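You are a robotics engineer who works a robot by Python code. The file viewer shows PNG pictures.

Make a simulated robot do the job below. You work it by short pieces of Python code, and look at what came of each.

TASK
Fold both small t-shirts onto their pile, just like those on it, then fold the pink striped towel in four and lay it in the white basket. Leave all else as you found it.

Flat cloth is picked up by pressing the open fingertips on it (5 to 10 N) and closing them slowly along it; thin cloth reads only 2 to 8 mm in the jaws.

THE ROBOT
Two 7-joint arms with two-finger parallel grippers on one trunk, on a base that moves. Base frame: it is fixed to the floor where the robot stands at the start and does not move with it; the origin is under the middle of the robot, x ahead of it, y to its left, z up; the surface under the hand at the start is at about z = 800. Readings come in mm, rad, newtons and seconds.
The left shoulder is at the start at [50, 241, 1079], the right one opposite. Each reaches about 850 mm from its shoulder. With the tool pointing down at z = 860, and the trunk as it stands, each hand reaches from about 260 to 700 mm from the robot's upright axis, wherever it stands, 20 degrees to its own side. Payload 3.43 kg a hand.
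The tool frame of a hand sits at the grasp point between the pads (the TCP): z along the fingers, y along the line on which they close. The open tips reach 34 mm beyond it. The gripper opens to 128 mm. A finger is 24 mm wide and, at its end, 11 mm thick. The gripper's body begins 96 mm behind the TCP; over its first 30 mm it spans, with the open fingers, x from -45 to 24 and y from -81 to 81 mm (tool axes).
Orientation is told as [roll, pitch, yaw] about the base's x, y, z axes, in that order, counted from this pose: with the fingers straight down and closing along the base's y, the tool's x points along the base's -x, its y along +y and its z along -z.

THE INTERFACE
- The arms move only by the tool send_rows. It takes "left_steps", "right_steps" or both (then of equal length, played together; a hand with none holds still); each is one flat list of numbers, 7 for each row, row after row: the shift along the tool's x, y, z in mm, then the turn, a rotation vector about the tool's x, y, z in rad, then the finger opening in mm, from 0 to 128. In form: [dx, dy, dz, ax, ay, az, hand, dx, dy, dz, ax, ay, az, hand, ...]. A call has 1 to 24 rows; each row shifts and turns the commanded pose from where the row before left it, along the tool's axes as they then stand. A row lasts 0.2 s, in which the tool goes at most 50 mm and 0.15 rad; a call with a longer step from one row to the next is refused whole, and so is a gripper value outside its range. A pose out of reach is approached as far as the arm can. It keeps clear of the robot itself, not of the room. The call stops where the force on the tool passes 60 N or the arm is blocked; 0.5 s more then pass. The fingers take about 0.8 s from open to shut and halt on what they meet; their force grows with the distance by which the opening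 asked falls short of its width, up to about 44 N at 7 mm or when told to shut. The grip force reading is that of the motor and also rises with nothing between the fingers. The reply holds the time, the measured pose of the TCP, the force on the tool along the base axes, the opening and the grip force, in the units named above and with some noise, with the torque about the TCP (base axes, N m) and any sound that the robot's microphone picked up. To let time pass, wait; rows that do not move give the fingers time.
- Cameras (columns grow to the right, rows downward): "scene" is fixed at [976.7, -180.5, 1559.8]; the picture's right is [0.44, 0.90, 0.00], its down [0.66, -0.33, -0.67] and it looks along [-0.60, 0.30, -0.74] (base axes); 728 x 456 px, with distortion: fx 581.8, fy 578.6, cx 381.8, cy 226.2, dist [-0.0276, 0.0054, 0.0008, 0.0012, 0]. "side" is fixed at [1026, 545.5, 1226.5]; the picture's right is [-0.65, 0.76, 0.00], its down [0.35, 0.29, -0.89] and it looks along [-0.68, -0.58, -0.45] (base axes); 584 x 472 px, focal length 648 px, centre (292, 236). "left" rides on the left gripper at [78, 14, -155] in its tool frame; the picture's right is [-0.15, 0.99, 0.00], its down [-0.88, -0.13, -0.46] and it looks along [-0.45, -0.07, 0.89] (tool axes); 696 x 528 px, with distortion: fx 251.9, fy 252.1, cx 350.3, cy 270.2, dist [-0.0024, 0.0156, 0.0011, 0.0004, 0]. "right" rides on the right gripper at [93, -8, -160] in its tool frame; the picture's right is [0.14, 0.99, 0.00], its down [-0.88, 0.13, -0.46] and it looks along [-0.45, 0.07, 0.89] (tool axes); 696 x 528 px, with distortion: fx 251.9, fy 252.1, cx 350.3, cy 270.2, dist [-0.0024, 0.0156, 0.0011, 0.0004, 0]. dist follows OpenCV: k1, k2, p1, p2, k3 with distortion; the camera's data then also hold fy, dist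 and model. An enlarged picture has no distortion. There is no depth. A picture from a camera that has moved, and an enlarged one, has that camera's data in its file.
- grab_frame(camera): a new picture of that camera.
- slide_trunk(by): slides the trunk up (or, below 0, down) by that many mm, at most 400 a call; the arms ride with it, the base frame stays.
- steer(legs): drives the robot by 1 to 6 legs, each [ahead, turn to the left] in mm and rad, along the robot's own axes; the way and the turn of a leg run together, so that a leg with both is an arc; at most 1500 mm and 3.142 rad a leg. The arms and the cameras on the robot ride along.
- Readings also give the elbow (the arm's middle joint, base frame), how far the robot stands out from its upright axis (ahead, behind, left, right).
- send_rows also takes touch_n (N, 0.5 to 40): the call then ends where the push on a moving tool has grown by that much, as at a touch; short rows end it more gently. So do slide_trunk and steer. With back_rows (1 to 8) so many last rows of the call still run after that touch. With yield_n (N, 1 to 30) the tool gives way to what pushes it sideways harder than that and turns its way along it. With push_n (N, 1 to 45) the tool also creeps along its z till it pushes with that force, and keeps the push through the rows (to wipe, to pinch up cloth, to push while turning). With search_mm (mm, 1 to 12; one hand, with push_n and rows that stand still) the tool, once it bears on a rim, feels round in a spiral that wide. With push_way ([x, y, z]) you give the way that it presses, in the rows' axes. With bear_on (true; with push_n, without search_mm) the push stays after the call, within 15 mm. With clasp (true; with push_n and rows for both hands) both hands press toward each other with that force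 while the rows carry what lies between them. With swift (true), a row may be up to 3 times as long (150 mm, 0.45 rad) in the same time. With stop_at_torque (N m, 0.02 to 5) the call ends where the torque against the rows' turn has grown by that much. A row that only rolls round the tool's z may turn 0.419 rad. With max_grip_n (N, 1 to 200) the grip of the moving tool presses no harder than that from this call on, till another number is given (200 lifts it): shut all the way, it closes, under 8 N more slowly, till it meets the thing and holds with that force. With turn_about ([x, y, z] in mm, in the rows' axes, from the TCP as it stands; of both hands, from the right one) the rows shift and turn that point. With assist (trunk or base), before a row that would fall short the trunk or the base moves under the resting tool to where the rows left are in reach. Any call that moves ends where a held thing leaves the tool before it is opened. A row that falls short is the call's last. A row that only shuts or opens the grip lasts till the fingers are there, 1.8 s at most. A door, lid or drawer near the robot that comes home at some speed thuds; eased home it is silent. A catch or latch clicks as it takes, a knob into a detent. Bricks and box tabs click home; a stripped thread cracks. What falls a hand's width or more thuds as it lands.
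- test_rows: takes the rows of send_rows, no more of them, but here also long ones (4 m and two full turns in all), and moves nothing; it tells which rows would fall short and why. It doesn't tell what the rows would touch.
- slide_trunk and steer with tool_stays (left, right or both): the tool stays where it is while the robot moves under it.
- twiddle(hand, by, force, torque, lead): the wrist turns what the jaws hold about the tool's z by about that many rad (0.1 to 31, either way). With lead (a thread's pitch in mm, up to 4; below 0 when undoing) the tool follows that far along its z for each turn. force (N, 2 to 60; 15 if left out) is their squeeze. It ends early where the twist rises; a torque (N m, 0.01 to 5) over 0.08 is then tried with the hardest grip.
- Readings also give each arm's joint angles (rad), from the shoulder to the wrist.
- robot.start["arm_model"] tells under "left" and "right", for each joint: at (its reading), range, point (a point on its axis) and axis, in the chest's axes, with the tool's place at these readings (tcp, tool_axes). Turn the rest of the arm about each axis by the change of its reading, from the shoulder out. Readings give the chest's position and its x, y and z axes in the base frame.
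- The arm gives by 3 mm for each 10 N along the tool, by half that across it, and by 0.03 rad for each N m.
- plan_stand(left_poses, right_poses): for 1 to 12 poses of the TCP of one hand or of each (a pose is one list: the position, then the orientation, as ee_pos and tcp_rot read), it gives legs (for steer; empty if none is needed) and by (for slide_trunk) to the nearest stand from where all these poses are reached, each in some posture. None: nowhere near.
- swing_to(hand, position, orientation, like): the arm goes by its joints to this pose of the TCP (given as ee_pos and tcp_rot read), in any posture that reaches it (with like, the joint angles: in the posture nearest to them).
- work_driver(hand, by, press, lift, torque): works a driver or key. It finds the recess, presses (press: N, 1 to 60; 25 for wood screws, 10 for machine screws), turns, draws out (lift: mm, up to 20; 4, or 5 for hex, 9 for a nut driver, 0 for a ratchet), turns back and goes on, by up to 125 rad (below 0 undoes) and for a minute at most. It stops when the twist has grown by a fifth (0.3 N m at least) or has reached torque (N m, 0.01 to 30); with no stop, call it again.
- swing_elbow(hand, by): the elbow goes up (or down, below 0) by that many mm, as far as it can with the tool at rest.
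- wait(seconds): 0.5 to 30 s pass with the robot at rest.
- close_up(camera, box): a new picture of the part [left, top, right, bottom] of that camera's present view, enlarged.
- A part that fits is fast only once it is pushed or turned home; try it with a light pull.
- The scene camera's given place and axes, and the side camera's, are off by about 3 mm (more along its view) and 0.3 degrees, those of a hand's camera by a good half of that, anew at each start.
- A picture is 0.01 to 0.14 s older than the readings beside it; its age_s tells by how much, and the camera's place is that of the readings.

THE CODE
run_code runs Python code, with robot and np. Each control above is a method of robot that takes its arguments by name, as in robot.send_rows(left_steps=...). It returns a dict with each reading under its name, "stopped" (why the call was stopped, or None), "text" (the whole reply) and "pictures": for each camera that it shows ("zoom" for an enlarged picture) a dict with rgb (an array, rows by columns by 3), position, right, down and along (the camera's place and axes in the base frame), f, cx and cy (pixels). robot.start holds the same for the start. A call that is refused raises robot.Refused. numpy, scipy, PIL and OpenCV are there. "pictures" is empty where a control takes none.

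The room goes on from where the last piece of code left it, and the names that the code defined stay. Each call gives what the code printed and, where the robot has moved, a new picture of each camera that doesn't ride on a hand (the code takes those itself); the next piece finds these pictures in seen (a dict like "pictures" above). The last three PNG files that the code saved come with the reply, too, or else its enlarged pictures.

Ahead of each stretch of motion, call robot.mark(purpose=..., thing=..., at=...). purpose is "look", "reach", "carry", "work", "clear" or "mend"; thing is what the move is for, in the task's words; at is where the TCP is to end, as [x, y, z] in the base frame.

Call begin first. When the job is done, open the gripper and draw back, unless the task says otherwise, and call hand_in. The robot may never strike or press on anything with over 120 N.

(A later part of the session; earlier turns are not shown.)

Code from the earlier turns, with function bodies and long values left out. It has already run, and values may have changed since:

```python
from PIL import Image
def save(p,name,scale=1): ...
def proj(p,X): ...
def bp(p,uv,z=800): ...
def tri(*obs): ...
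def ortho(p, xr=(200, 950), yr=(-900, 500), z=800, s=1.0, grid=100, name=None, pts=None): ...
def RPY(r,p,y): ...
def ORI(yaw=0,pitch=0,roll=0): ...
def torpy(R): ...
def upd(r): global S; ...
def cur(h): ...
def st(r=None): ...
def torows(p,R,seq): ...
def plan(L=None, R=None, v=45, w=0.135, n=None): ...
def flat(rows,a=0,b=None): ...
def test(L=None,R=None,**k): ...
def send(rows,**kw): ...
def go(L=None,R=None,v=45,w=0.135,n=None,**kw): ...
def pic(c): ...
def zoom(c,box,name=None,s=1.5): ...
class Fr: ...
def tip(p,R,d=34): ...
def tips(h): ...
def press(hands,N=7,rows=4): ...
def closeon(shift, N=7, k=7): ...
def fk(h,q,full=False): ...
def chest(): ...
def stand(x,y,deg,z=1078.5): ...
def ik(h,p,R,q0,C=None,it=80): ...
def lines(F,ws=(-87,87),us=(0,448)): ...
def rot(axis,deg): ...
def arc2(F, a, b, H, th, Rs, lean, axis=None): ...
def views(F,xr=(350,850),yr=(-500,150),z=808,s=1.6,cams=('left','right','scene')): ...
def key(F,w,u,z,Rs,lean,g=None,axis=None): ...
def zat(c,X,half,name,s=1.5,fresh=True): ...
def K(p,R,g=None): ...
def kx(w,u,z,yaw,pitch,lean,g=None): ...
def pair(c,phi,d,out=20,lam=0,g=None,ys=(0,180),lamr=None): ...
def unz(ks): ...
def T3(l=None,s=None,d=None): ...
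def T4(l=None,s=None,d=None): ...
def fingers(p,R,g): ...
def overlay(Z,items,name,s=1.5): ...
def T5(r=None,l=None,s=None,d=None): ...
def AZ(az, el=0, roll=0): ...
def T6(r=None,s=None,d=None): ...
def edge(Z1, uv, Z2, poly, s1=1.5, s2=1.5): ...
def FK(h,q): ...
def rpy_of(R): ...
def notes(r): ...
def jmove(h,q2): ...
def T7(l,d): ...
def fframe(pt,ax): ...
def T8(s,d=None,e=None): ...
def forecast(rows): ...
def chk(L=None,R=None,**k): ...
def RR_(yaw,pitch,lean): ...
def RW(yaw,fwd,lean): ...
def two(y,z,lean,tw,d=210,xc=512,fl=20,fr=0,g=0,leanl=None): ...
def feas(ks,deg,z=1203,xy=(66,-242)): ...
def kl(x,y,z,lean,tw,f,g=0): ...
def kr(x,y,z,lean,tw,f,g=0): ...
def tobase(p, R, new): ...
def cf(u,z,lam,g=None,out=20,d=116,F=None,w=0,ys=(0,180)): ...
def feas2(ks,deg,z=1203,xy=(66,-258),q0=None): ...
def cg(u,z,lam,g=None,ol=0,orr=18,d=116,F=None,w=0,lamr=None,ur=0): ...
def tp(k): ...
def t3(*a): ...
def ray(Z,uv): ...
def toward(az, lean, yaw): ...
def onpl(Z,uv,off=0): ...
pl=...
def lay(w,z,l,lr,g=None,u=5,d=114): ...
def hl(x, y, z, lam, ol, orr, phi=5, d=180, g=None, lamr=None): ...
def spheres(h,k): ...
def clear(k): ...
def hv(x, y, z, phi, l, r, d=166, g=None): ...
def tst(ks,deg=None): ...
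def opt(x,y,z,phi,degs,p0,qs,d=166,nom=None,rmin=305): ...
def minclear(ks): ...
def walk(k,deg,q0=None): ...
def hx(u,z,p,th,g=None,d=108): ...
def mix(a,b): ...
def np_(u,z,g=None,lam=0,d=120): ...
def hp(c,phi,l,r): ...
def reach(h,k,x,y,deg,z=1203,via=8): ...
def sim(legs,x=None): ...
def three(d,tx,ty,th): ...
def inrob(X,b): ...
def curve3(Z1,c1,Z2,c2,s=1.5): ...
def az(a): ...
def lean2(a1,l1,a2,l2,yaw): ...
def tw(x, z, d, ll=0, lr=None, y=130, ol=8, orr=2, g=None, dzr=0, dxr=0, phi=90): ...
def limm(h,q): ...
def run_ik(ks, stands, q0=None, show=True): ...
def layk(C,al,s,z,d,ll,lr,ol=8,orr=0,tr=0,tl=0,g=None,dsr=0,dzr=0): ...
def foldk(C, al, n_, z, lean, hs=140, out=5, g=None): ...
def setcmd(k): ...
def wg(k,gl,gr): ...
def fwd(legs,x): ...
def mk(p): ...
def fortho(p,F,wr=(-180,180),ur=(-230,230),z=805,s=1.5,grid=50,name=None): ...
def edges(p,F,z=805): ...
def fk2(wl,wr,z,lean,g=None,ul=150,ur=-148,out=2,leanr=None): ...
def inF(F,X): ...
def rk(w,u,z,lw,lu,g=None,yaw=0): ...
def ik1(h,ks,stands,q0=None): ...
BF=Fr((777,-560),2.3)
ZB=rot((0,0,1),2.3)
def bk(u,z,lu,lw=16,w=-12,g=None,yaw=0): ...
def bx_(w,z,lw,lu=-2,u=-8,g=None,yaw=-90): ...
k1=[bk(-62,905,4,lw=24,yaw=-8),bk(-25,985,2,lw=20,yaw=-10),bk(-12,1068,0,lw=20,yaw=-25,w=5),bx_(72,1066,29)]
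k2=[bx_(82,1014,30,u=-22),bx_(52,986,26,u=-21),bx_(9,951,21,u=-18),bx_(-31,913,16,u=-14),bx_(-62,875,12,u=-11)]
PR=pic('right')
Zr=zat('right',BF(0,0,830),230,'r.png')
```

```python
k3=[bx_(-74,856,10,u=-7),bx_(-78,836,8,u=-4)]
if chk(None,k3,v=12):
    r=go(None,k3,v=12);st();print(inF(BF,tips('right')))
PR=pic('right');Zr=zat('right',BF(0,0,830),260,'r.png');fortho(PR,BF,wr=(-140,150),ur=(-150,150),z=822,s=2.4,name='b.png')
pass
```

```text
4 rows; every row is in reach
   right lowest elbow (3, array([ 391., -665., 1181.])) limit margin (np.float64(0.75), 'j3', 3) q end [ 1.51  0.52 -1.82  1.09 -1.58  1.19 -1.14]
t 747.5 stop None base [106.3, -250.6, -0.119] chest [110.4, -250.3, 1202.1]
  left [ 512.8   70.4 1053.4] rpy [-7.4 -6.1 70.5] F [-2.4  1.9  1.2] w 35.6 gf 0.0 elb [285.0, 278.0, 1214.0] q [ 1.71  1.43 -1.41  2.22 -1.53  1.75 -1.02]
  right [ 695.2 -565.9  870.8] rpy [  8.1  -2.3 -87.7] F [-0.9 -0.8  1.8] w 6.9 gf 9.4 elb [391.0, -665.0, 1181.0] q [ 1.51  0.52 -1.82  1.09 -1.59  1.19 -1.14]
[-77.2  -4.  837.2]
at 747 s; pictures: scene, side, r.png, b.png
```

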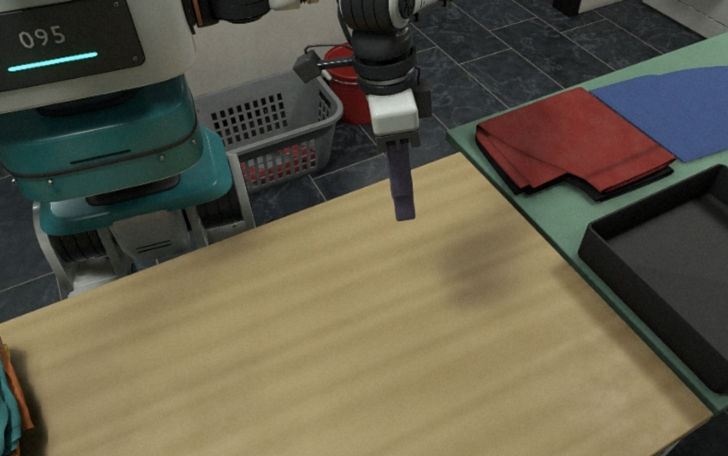

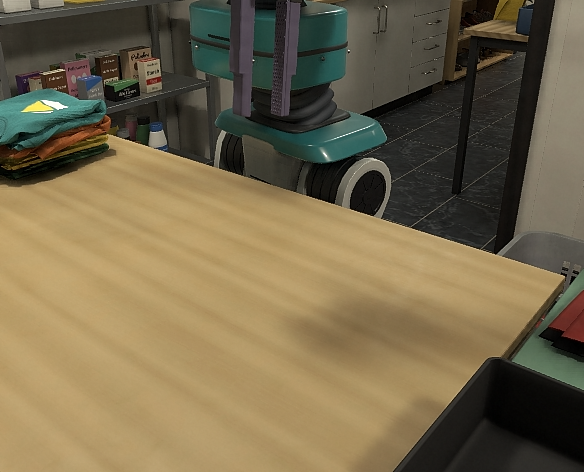

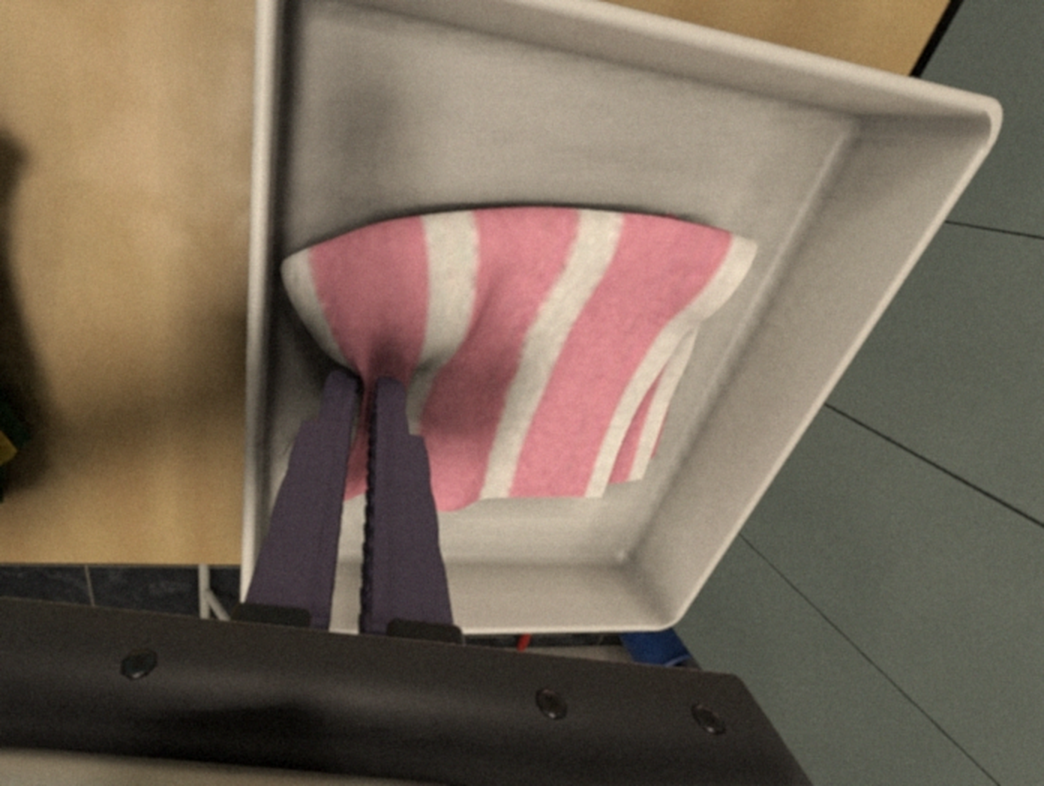

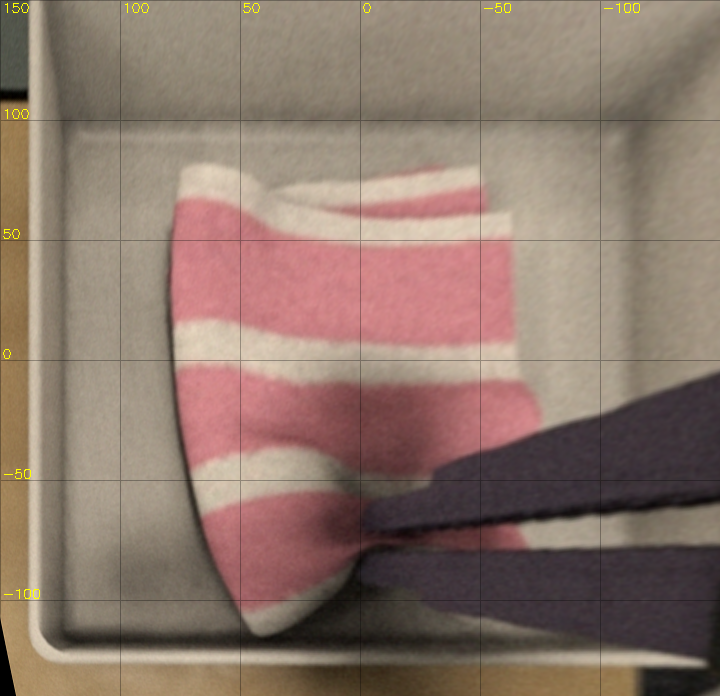

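```python
k4=[bx_(-84,838,7,u=-4,g=24),bx_(-87,880,7,u=-4,g=24),bx_(-95,1020,12,u=-60,g=60,lu=-4)]
robot.mark(purpose='clear',thing='pink striped towel',at=[float(v) for v in k4[-1][0]])
if chk(None,k4,v=36,n=[3,2,0]):
    r=go(None,k4,v=36,n=[3,2,0]);st()
PR=pic('right');Zr=zat('right',BF(0,0,830),160,'r.png');fortho(PR,BF,wr=(-140,150),ur=(-150,150),z=826,s=2.4,name='b.png')
pass
```

```text
10 rows; every row is in reach
   right lowest elbow (0, array([ 391., -665., 1181.])) limit margin (np.float64(0.55), 'j6', 9) q end [ 1.83  0.72 -1.74  1.27 -1.53  1.46 -1.19]
t 750.0 stop None base [106.3, -250.6, -0.119] chest [110.4, -250.4, 1201.2]
  left [ 512.8   70.3 1053.5] rpy [-7.4 -6.1 70.5] F [-2.9  1.7  1.1] w 35.6 gf 0.0 elb [285.0, 278.0, 1213.0] q [ 1.71  1.43 -1.4   2.22 -1.53  1.75 -1.02]
  right [ 677.1 -622.9 1052.4] rpy [ 11.8  -3.7 -88. ] F [-0.2 -1.2 -1.5] w 60.1 gf 0.0 elb [346.0, -711.0, 1263.0] q [ 1.84  0.72 -1.76  1.26 -1.51  1.46 -1.2 ]
at 750 s; pictures: scene, side, r.png, b.png
```

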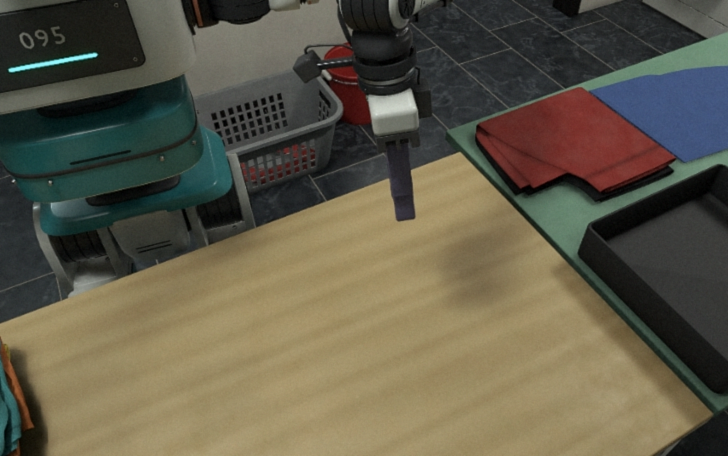

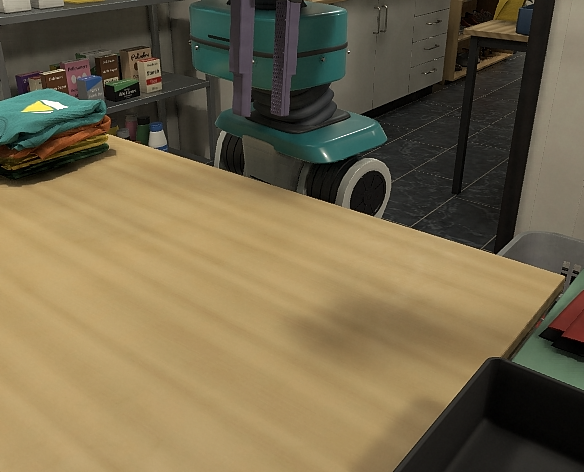

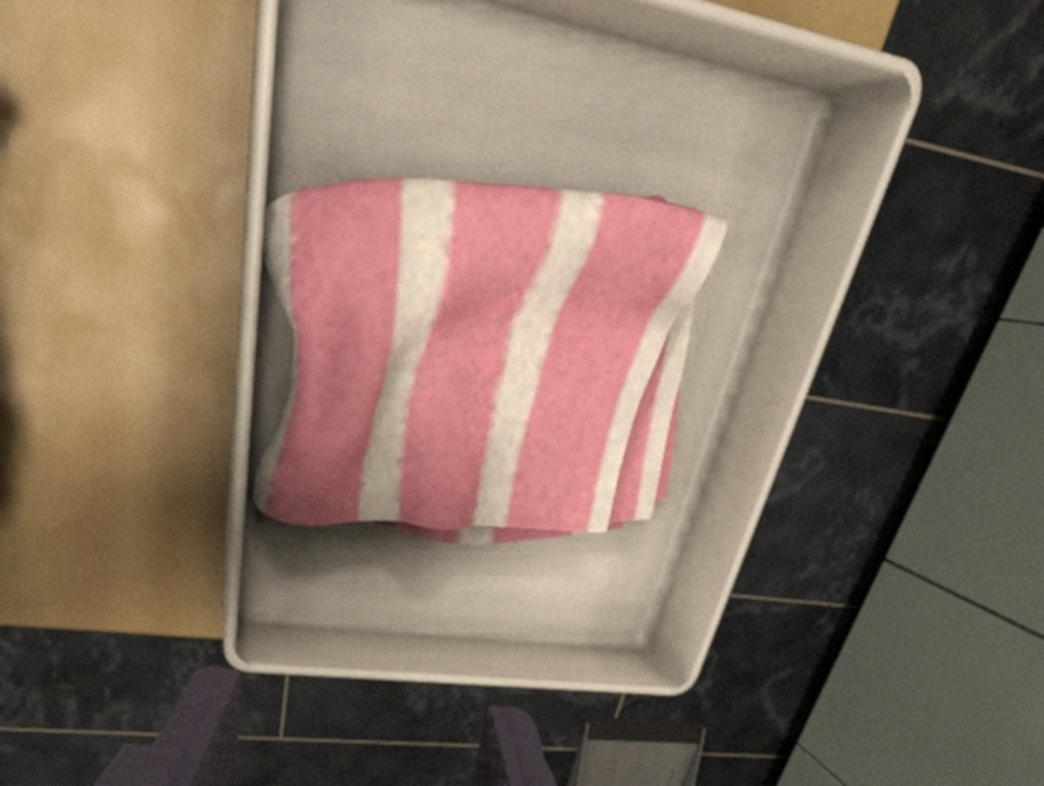

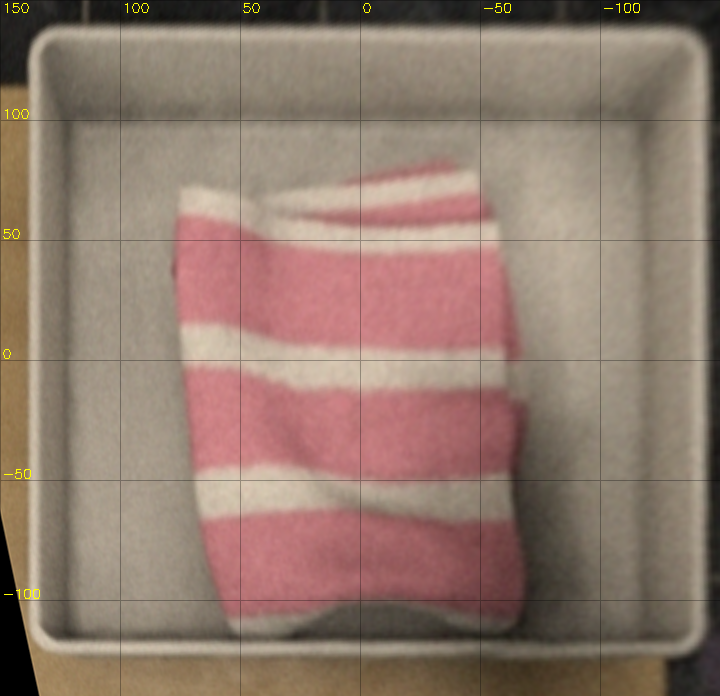

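```python
Zr0=Zr;PR0=PR
k5=[bx_(0,930,22,u=-54,lu=2,g=40,yaw=-150),bx_(32,862,28,u=-49,lu=6,g=32,yaw=-176)]
k6=[bx_(44,826,28,u=-48,lu=6,g=32,yaw=-176),bx_(68,836,30,u=-44,lu=6,g=0,yaw=-176)]
chk(None,k5+k6)
if chk(None,k5,v=40):
    robot.mark(purpose='mend',thing='pink striped towel, top corner',at=[float(v) for v in k6[0][0]])
    r=go(None,k5,v=40);st()
PR=pic('right');Zr=zat('right',BF(35,-30,825),140,'r.png');fortho(PR,BF,wr=(-60,130),ur=(-130,110),z=826,s=3,name='b.png')
pass
```

```text
15 rows; every row is in reach
   right lowest elbow (14, array([ 426., -569., 1134.])) limit margin (np.float64(0.13), 'j4', 14) q end [ 1.35  0.19 -1.57  0.16 -1.33  0.86 -0.34]
13 rows; every row is in reach
   right lowest elbow (12, array([ 392., -660., 1161.])) limit margin (np.float64(0.59), 'j6', 0) q end [ 1.44  0.5  -1.69  0.77 -1.46  0.86  0.03]
t 753.3 stop None base [106.3, -250.6, -0.119] chest [110.3, -250.4, 1201.2]
  left [ 512.8   70.3 1053.5] rpy [-7.4 -6.1 70.5] F [-3.5  2.1  0.4] w 35.6 gf 0.0 elb [285.0, 278.0, 1213.0] q [ 1.71  1.43 -1.4   2.22 -1.53  1.75 -1.02]
  right [ 796.2 -610.7  891.5] rpy [  -4.6   28.1 -176.2] F [-2.1 -0.8 -1.4] w 37.3 gf 0.1 elb [393.0, -658.0, 1158.0] q [ 1.42  0.5  -1.66  0.75 -1.48  0.88  0.03]
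at 753 s; pictures: scene, side, r.png, b.png
```

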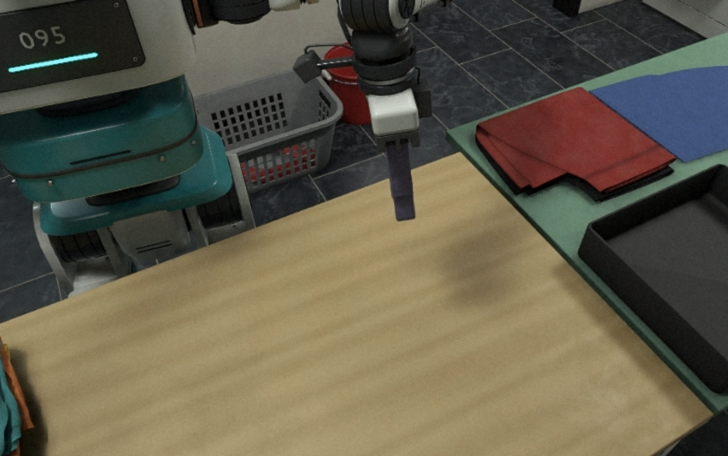

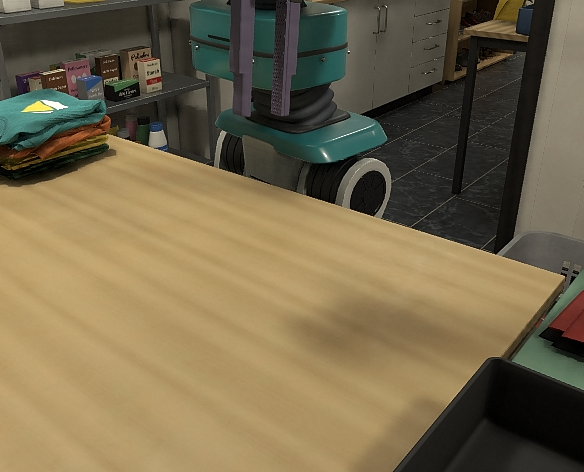

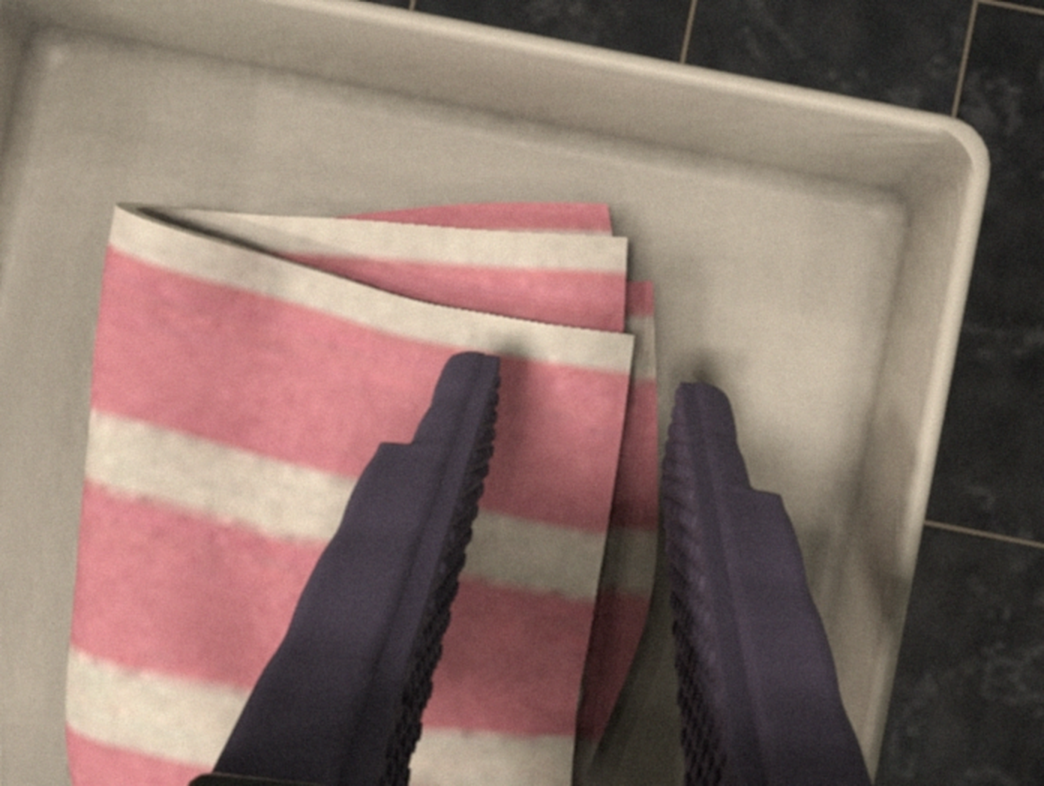

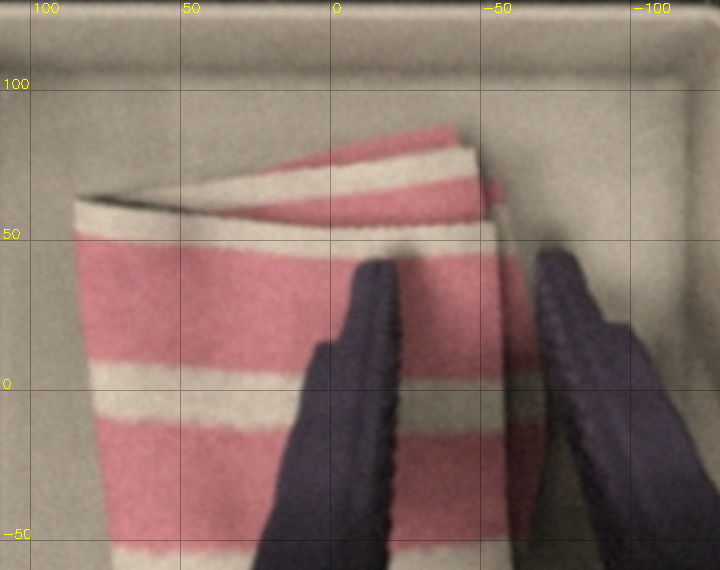

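```python
for nm,a,b in [('L4',(607,531),(634,335)),('L4 hem in',(588,530),(630,375)),('L3',(652,518),(627,238)),('low',(667,500),(609,205)),('L4 stripe',(510,527),(606,535)),('tube',(727,222),(116,205))]:
    X,e_=t3((Zr0,a),(Zr,b));print(nm,inF(BF,X),e_)
print(inF(BF,bp(Zr,np.array((653,283))/1.5,815)),inF(BF,bp(Zr,np.array((656,530))/1.5,815)),inF(BF,tips('right')))
```

```text
L4 [ 54.6 -55.1 834. ] [0.0, 0.0]
L4 hem in [ 44.7 -55.8 833.8] [0.2, 0.2]
L3 [ 80.1 -48.5 827. ] [0.0, 0.0]
low [ 90.4 -41.4 817.8] [0.3, 0.3]
L4 stripe [  4.3 -57.6 836.4] [0.3, 0.3]
tube [ 60.   72.6 846.9] [0.1, 0.1]
[ 72.2 -57.3 815. ] [  6.2 -70.9 815. ] [ 33.  -48.3 861.6]
at 753 s; pictures: none, as the robot has not moved
```

```python
k6=[bx_(42,830,28,u=-48,lu=6,g=32,yaw=-177),bx_(42,829.5,28,u=-41,lu=6,g=0,yaw=-177),bx_(42,829.5,28,u=-41,lu=6,g=0,yaw=-177)]
if chk(None,k6,v=16,n=[0,6,2]):
    r=go(None,k6,v=16,n=[0,6,2]);st();print(inF(BF,tips('right')))
PR=pic('right');Zr=zat('right',BF(35,-30,825),140,'r.png')
```

```text
11 rows; every row is in reach
   right lowest elbow (2, array([ 403., -632., 1138.])) limit margin (np.float64(0.54), 'j4', 2) q end [ 1.36  0.4  -1.64  0.6  -1.46  0.84 -0.04]
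t 756.2 stop None base [106.3, -250.6, -0.119] chest [110.1, -250.4, 1201.2]
  left [ 512.6   70.4 1053.5] rpy [-7.4 -6.1 70.5] F [-3.6  2.1  0.1] w 35.6 gf 0.0 elb [285.0, 278.0, 1213.0] q [ 1.71  1.43 -1.4   2.22 -1.53  1.75 -1.02]
  right [ 804.3 -602.   860.1] rpy [  -5.2   28.4 -177.4] F [-1.7 -2.9  0.7] w 3.0 gf 9.4 elb [402.0, -635.0, 1139.0] q [ 1.36  0.41 -1.64  0.62 -1.46  0.83 -0.02]
[ 41.7 -39.9 830.3]
at 756 s; pictures: scene, side, r.png
```

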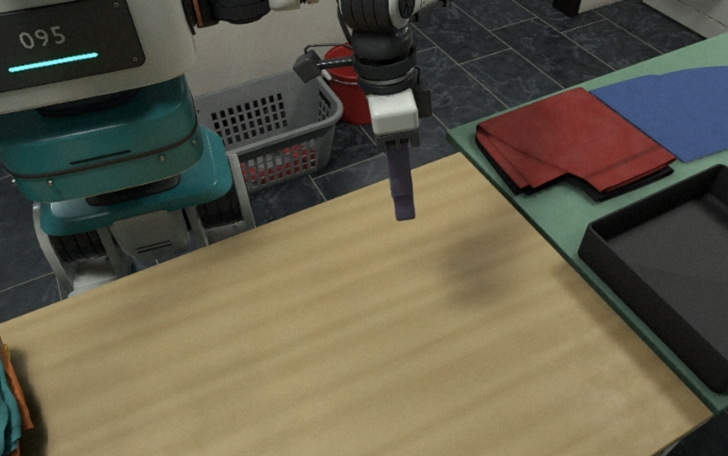

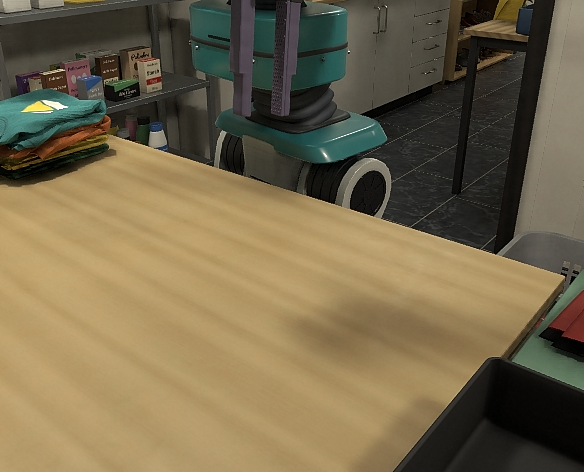

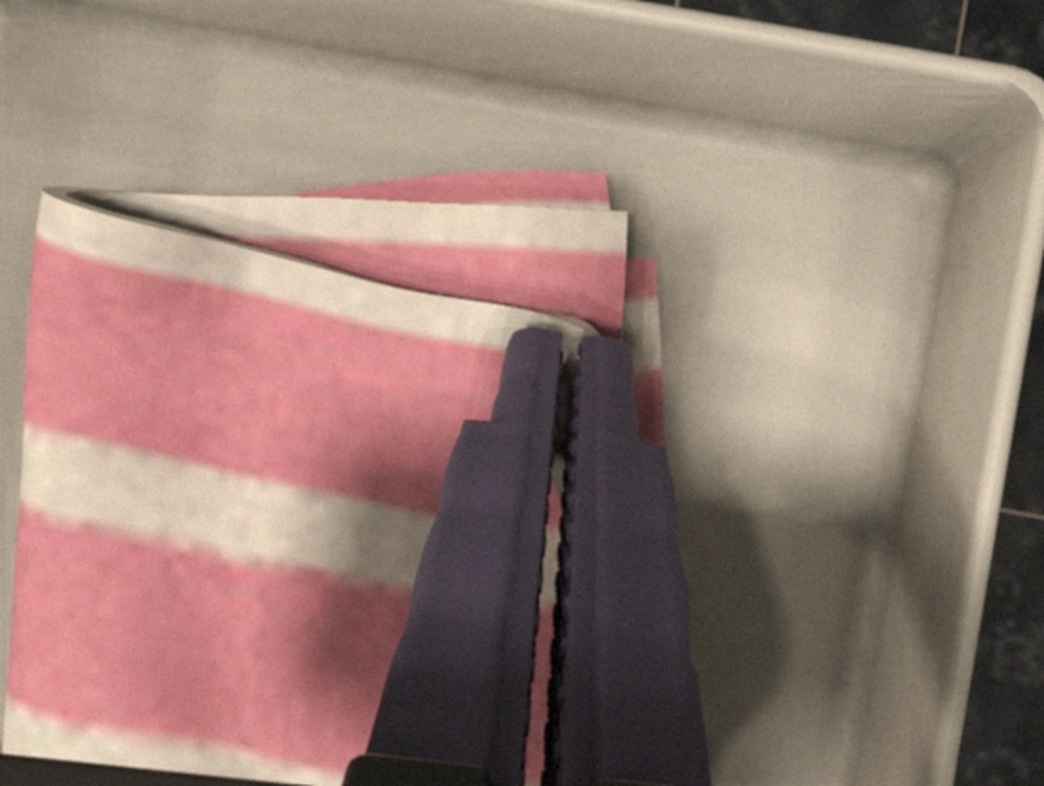

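```python
k7=[bx_(48,838,29,u=-40,lu=5,yaw=-177),bx_(65,839,32,u=-37,lu=4,yaw=-177)]
if chk(None,k7,v=9):
    r=go(None,k7,v=9);st();print(inF(BF,tips('right')))
PR=pic('right');Zr=zat('right',BF(35,-10,825),190,'r.png');fortho(PR,BF,wr=(-60,130),ur=(-130,110),z=828,s=3,name='b.png')
pass
```

```text
4 rows; every row is in reach
   right lowest elbow (3, array([ 409., -620., 1139.])) limit margin (np.float64(0.52), 'j4', 3) q end [ 1.36  0.36 -1.65  0.56 -1.5   0.77 -0.02]
t 757.4 stop None base [106.3, -250.6, -0.119] chest [110.4, -250.1, 1201.2]
  left [ 512.9   70.6 1053.3] rpy [-7.4 -6.1 70.5] F [-3.3  2.1 -0.1] w 35.6 gf 0.1 elb [285.0, 278.0, 1213.0] q [ 1.71  1.43 -1.4   2.22 -1.53  1.75 -1.02]
  right [ 826.2 -596.7  867. ] rpy [  -2.9   31.8 -176.6] F [-1.6 -2.8 -0.8] w 3.0 gf 9.2 elb [411.0, -617.0, 1138.0] q [ 1.36  0.35 -1.64  0.53 -1.48  0.78 -0.04]
[ 65.5 -36.6 838.1]
at 757 s; pictures: scene, side, r.png, b.png
```

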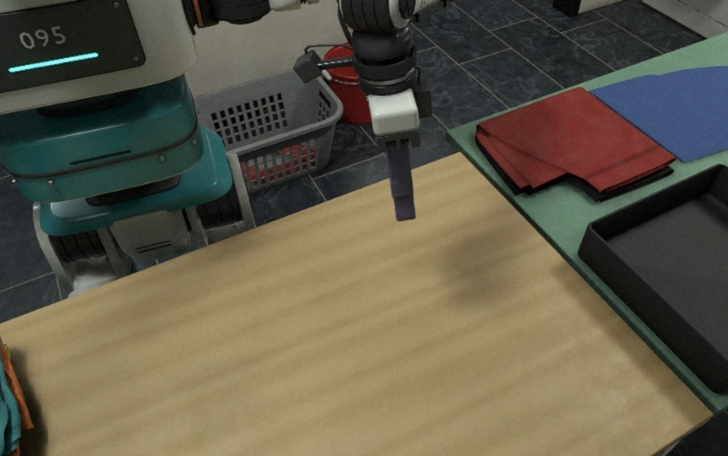

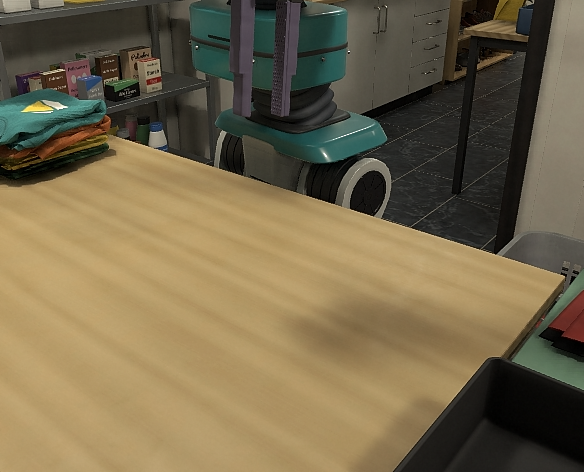

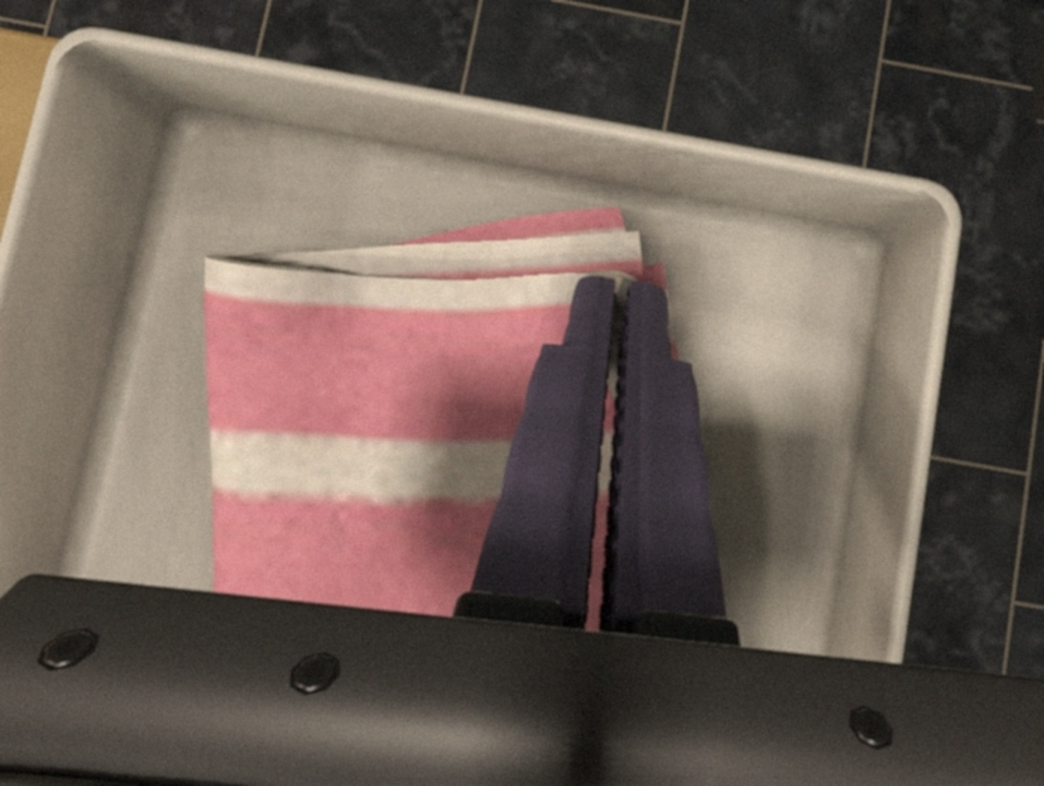

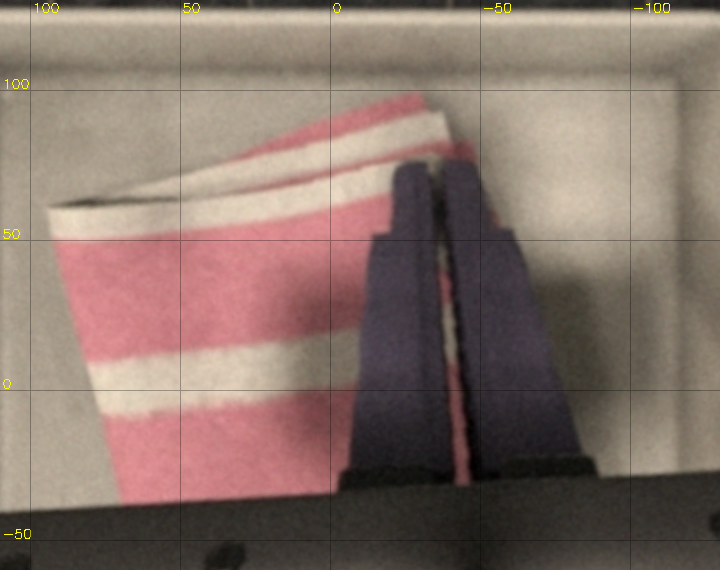

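```python
k8=[bx_(65,840,32,u=-43,lu=4,yaw=-177,g=28),bx_(52,885,30,u=-46,lu=4,yaw=-177,g=32),bx_(-110,1060,12,u=-20,lu=0,yaw=-130,g=90)]
robot.mark(purpose='clear',thing='pink striped towel',at=[float(v) for v in k8[-1][0]])
if chk(None,k8,v=40,n=[3,2,0]):
    r=go(None,k8,v=40,n=[3,2,0]);st()
PR=pic('right');Image.fromarray(PR['rgb']).resize((1044,792)).save('r.png');Zr=zat('right',BF(0,0,830),130,'r2.png');fortho(PR,BF,wr=(-140,150),ur=(-150,150),z=828,s=2.4,name='b.png')
pass
```

```text
12 rows; every row is in reach
   right lowest elbow (0, array([ 410., -617., 1138.])) limit margin (np.float64(0.48), 'j6', 11) q end [ 1.89  0.72 -1.69  1.33 -1.45  1.53 -0.42]
t 760.3 stop None base [106.3, -250.6, -0.119] chest [110.4, -250.5, 1202.5]
  left [ 512.9   70.2 1053.5] rpy [-7.4 -6.1 70.5] F [-3.3  2.3  0.4] w 35.6 gf 0.0 elb [285.0, 278.0, 1214.0] q [ 1.71  1.43 -1.41  2.22 -1.53  1.75 -1.02]
  right [ 659.1 -585.4 1092.4] rpy [   9.4    7.9 -127.1] F [-1.1 -0.4 -3.3] w 89.8 gf 0.0 elb [339.0, -713.0, 1279.0] q [ 1.9   0.73 -1.71  1.35 -1.44  1.51 -0.41]
at 760 s; pictures: scene, side, r.png, r2.png, b.png
```

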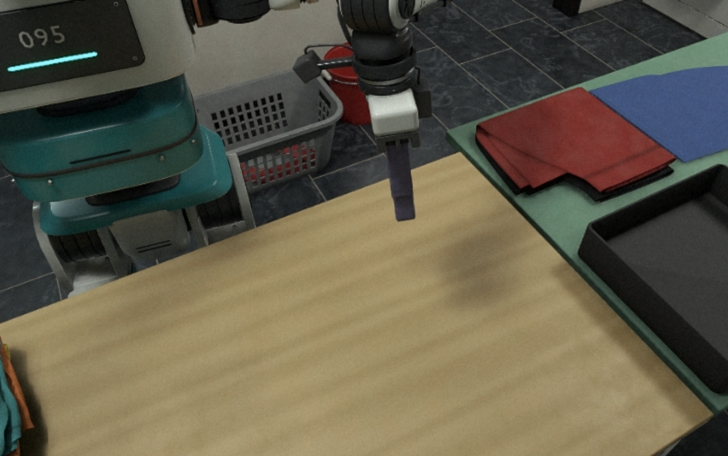

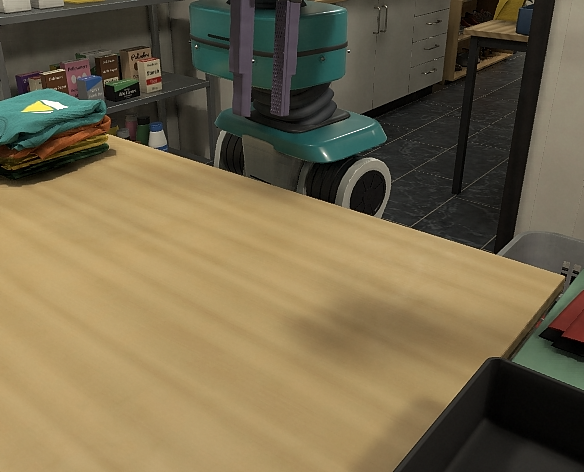

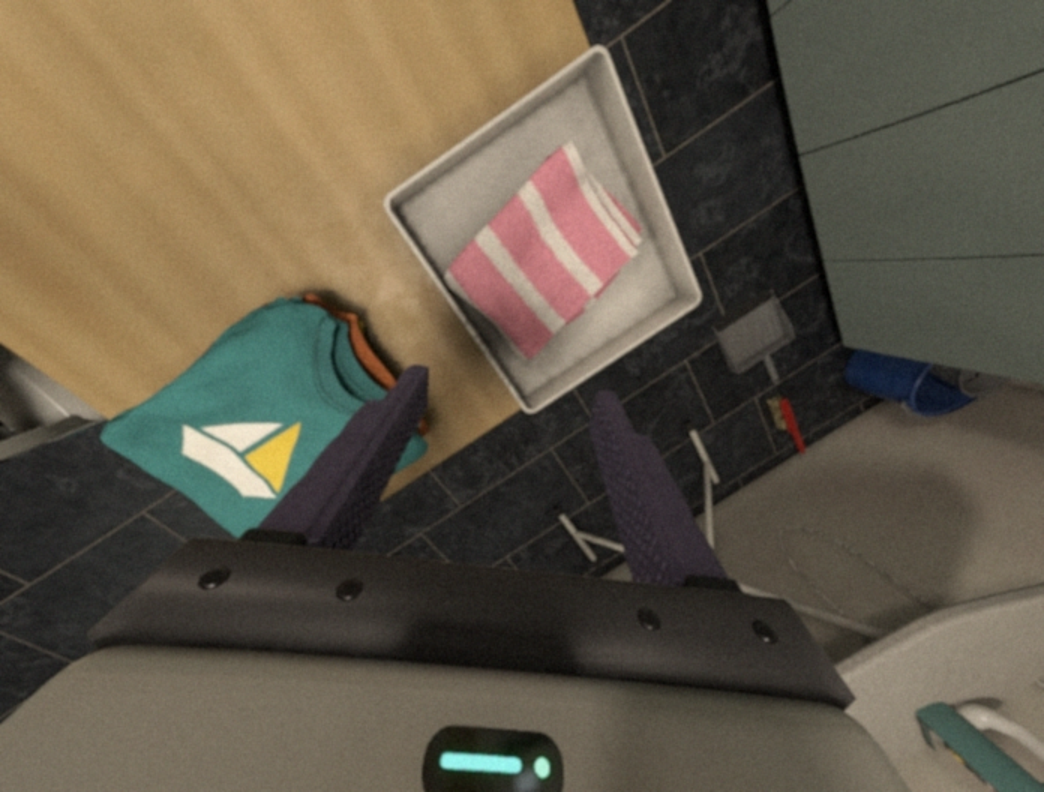

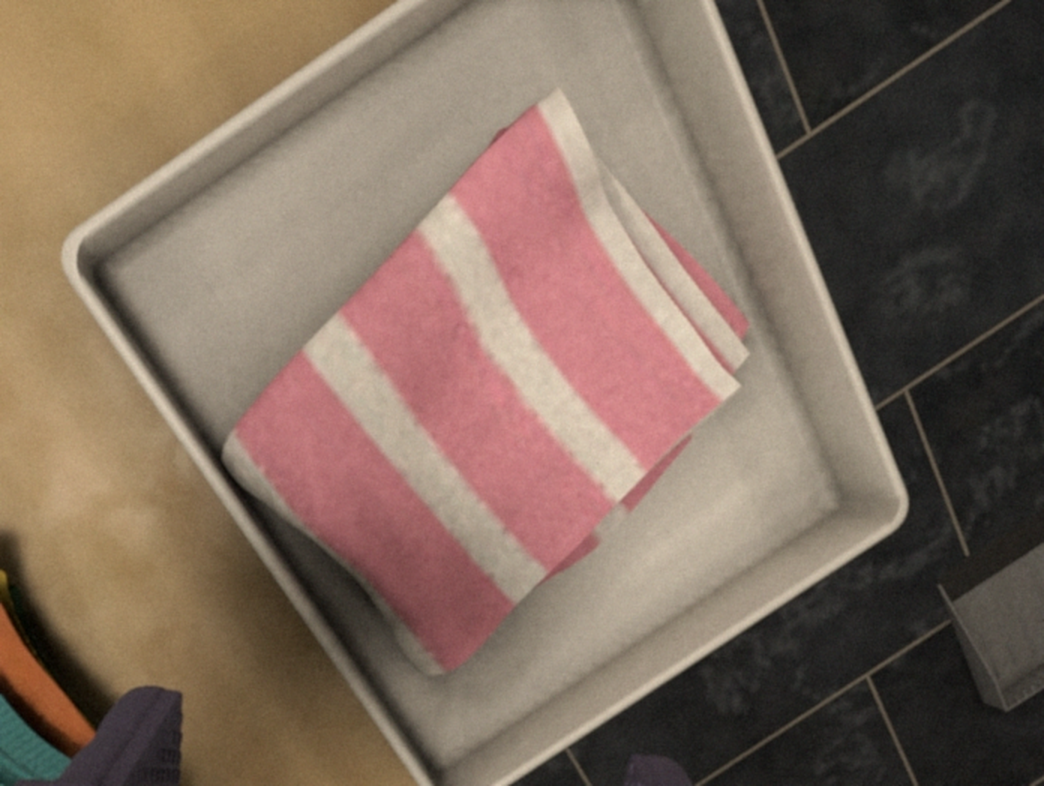

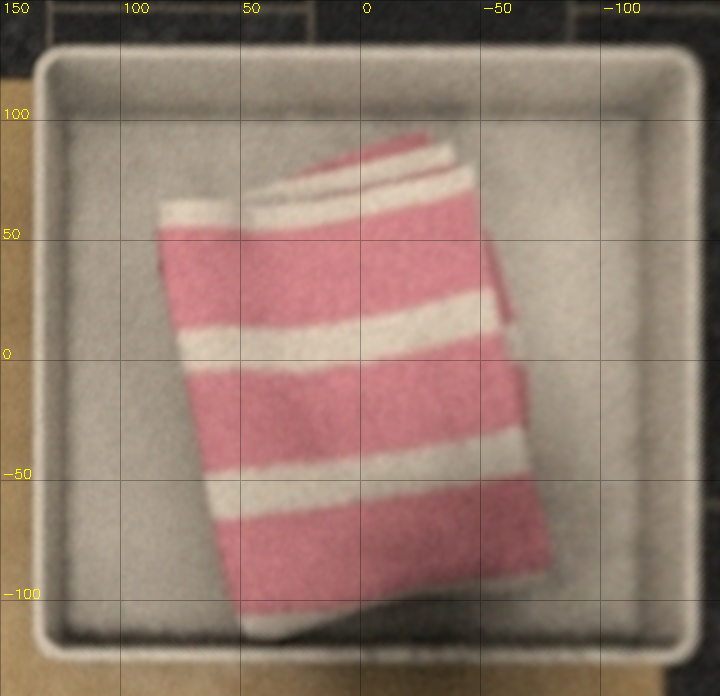

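```python
s0=robot.start['pictures']
Image.fromarray(np.vstack([np.hstack([s0['scene']['rgb'],pic('scene')['rgb']]),np.hstack([np.pad(s0['side']['rgb'],((0,0),(0,144),(0,0))),np.pad(pic('side')['rgb'],((0,0),(0,144),(0,0)))])]).astype(np.uint8)).save('cmp.png')
Zi=zoom('side',[0,70,140,190],'sz.png',1.5)
ortho(pic('right'),(290,930),(-730,-390),z=870,s=1.2,pts=pl,name='o.png')
pass
```

```text
at 760 s; pictures: cmp.png, sz.png, o.png
```

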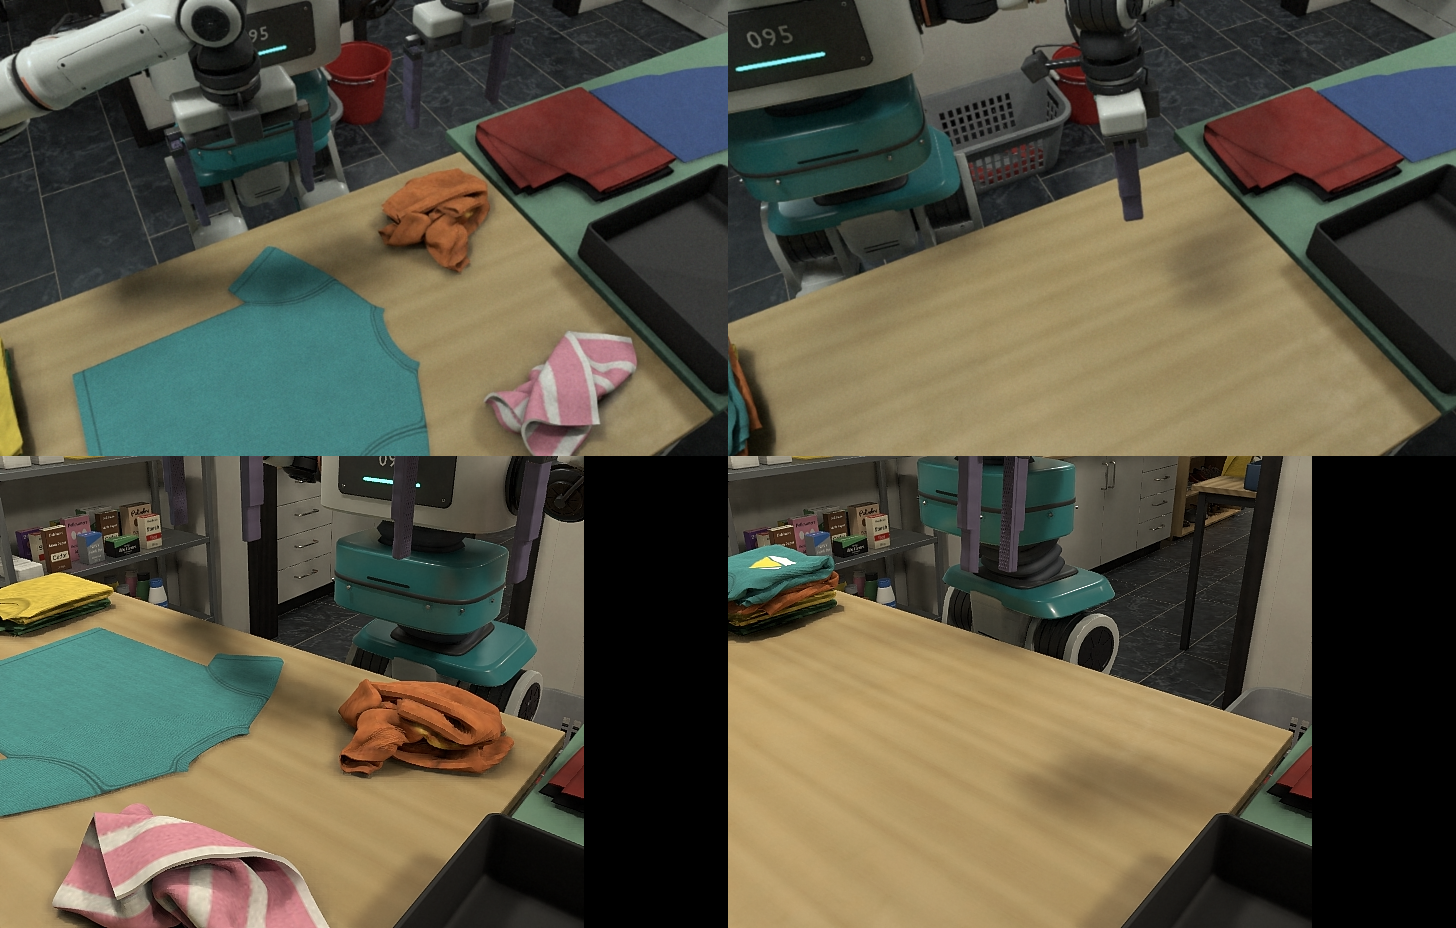

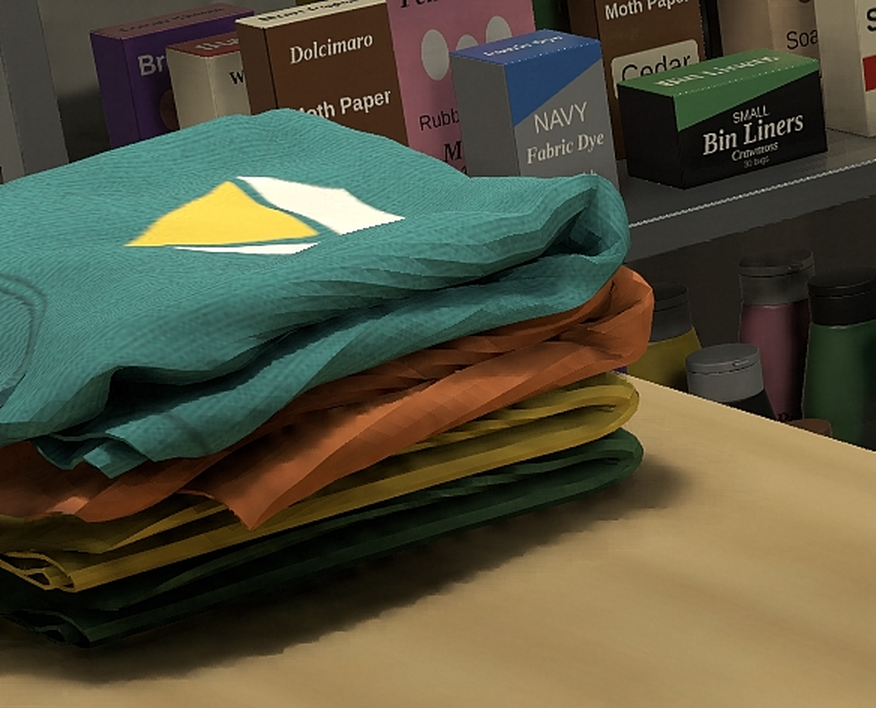

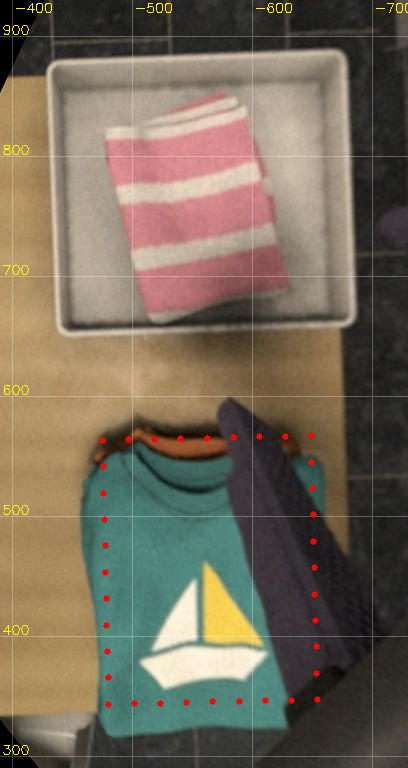

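Request:
hand_in()

```text
Handed in.
```

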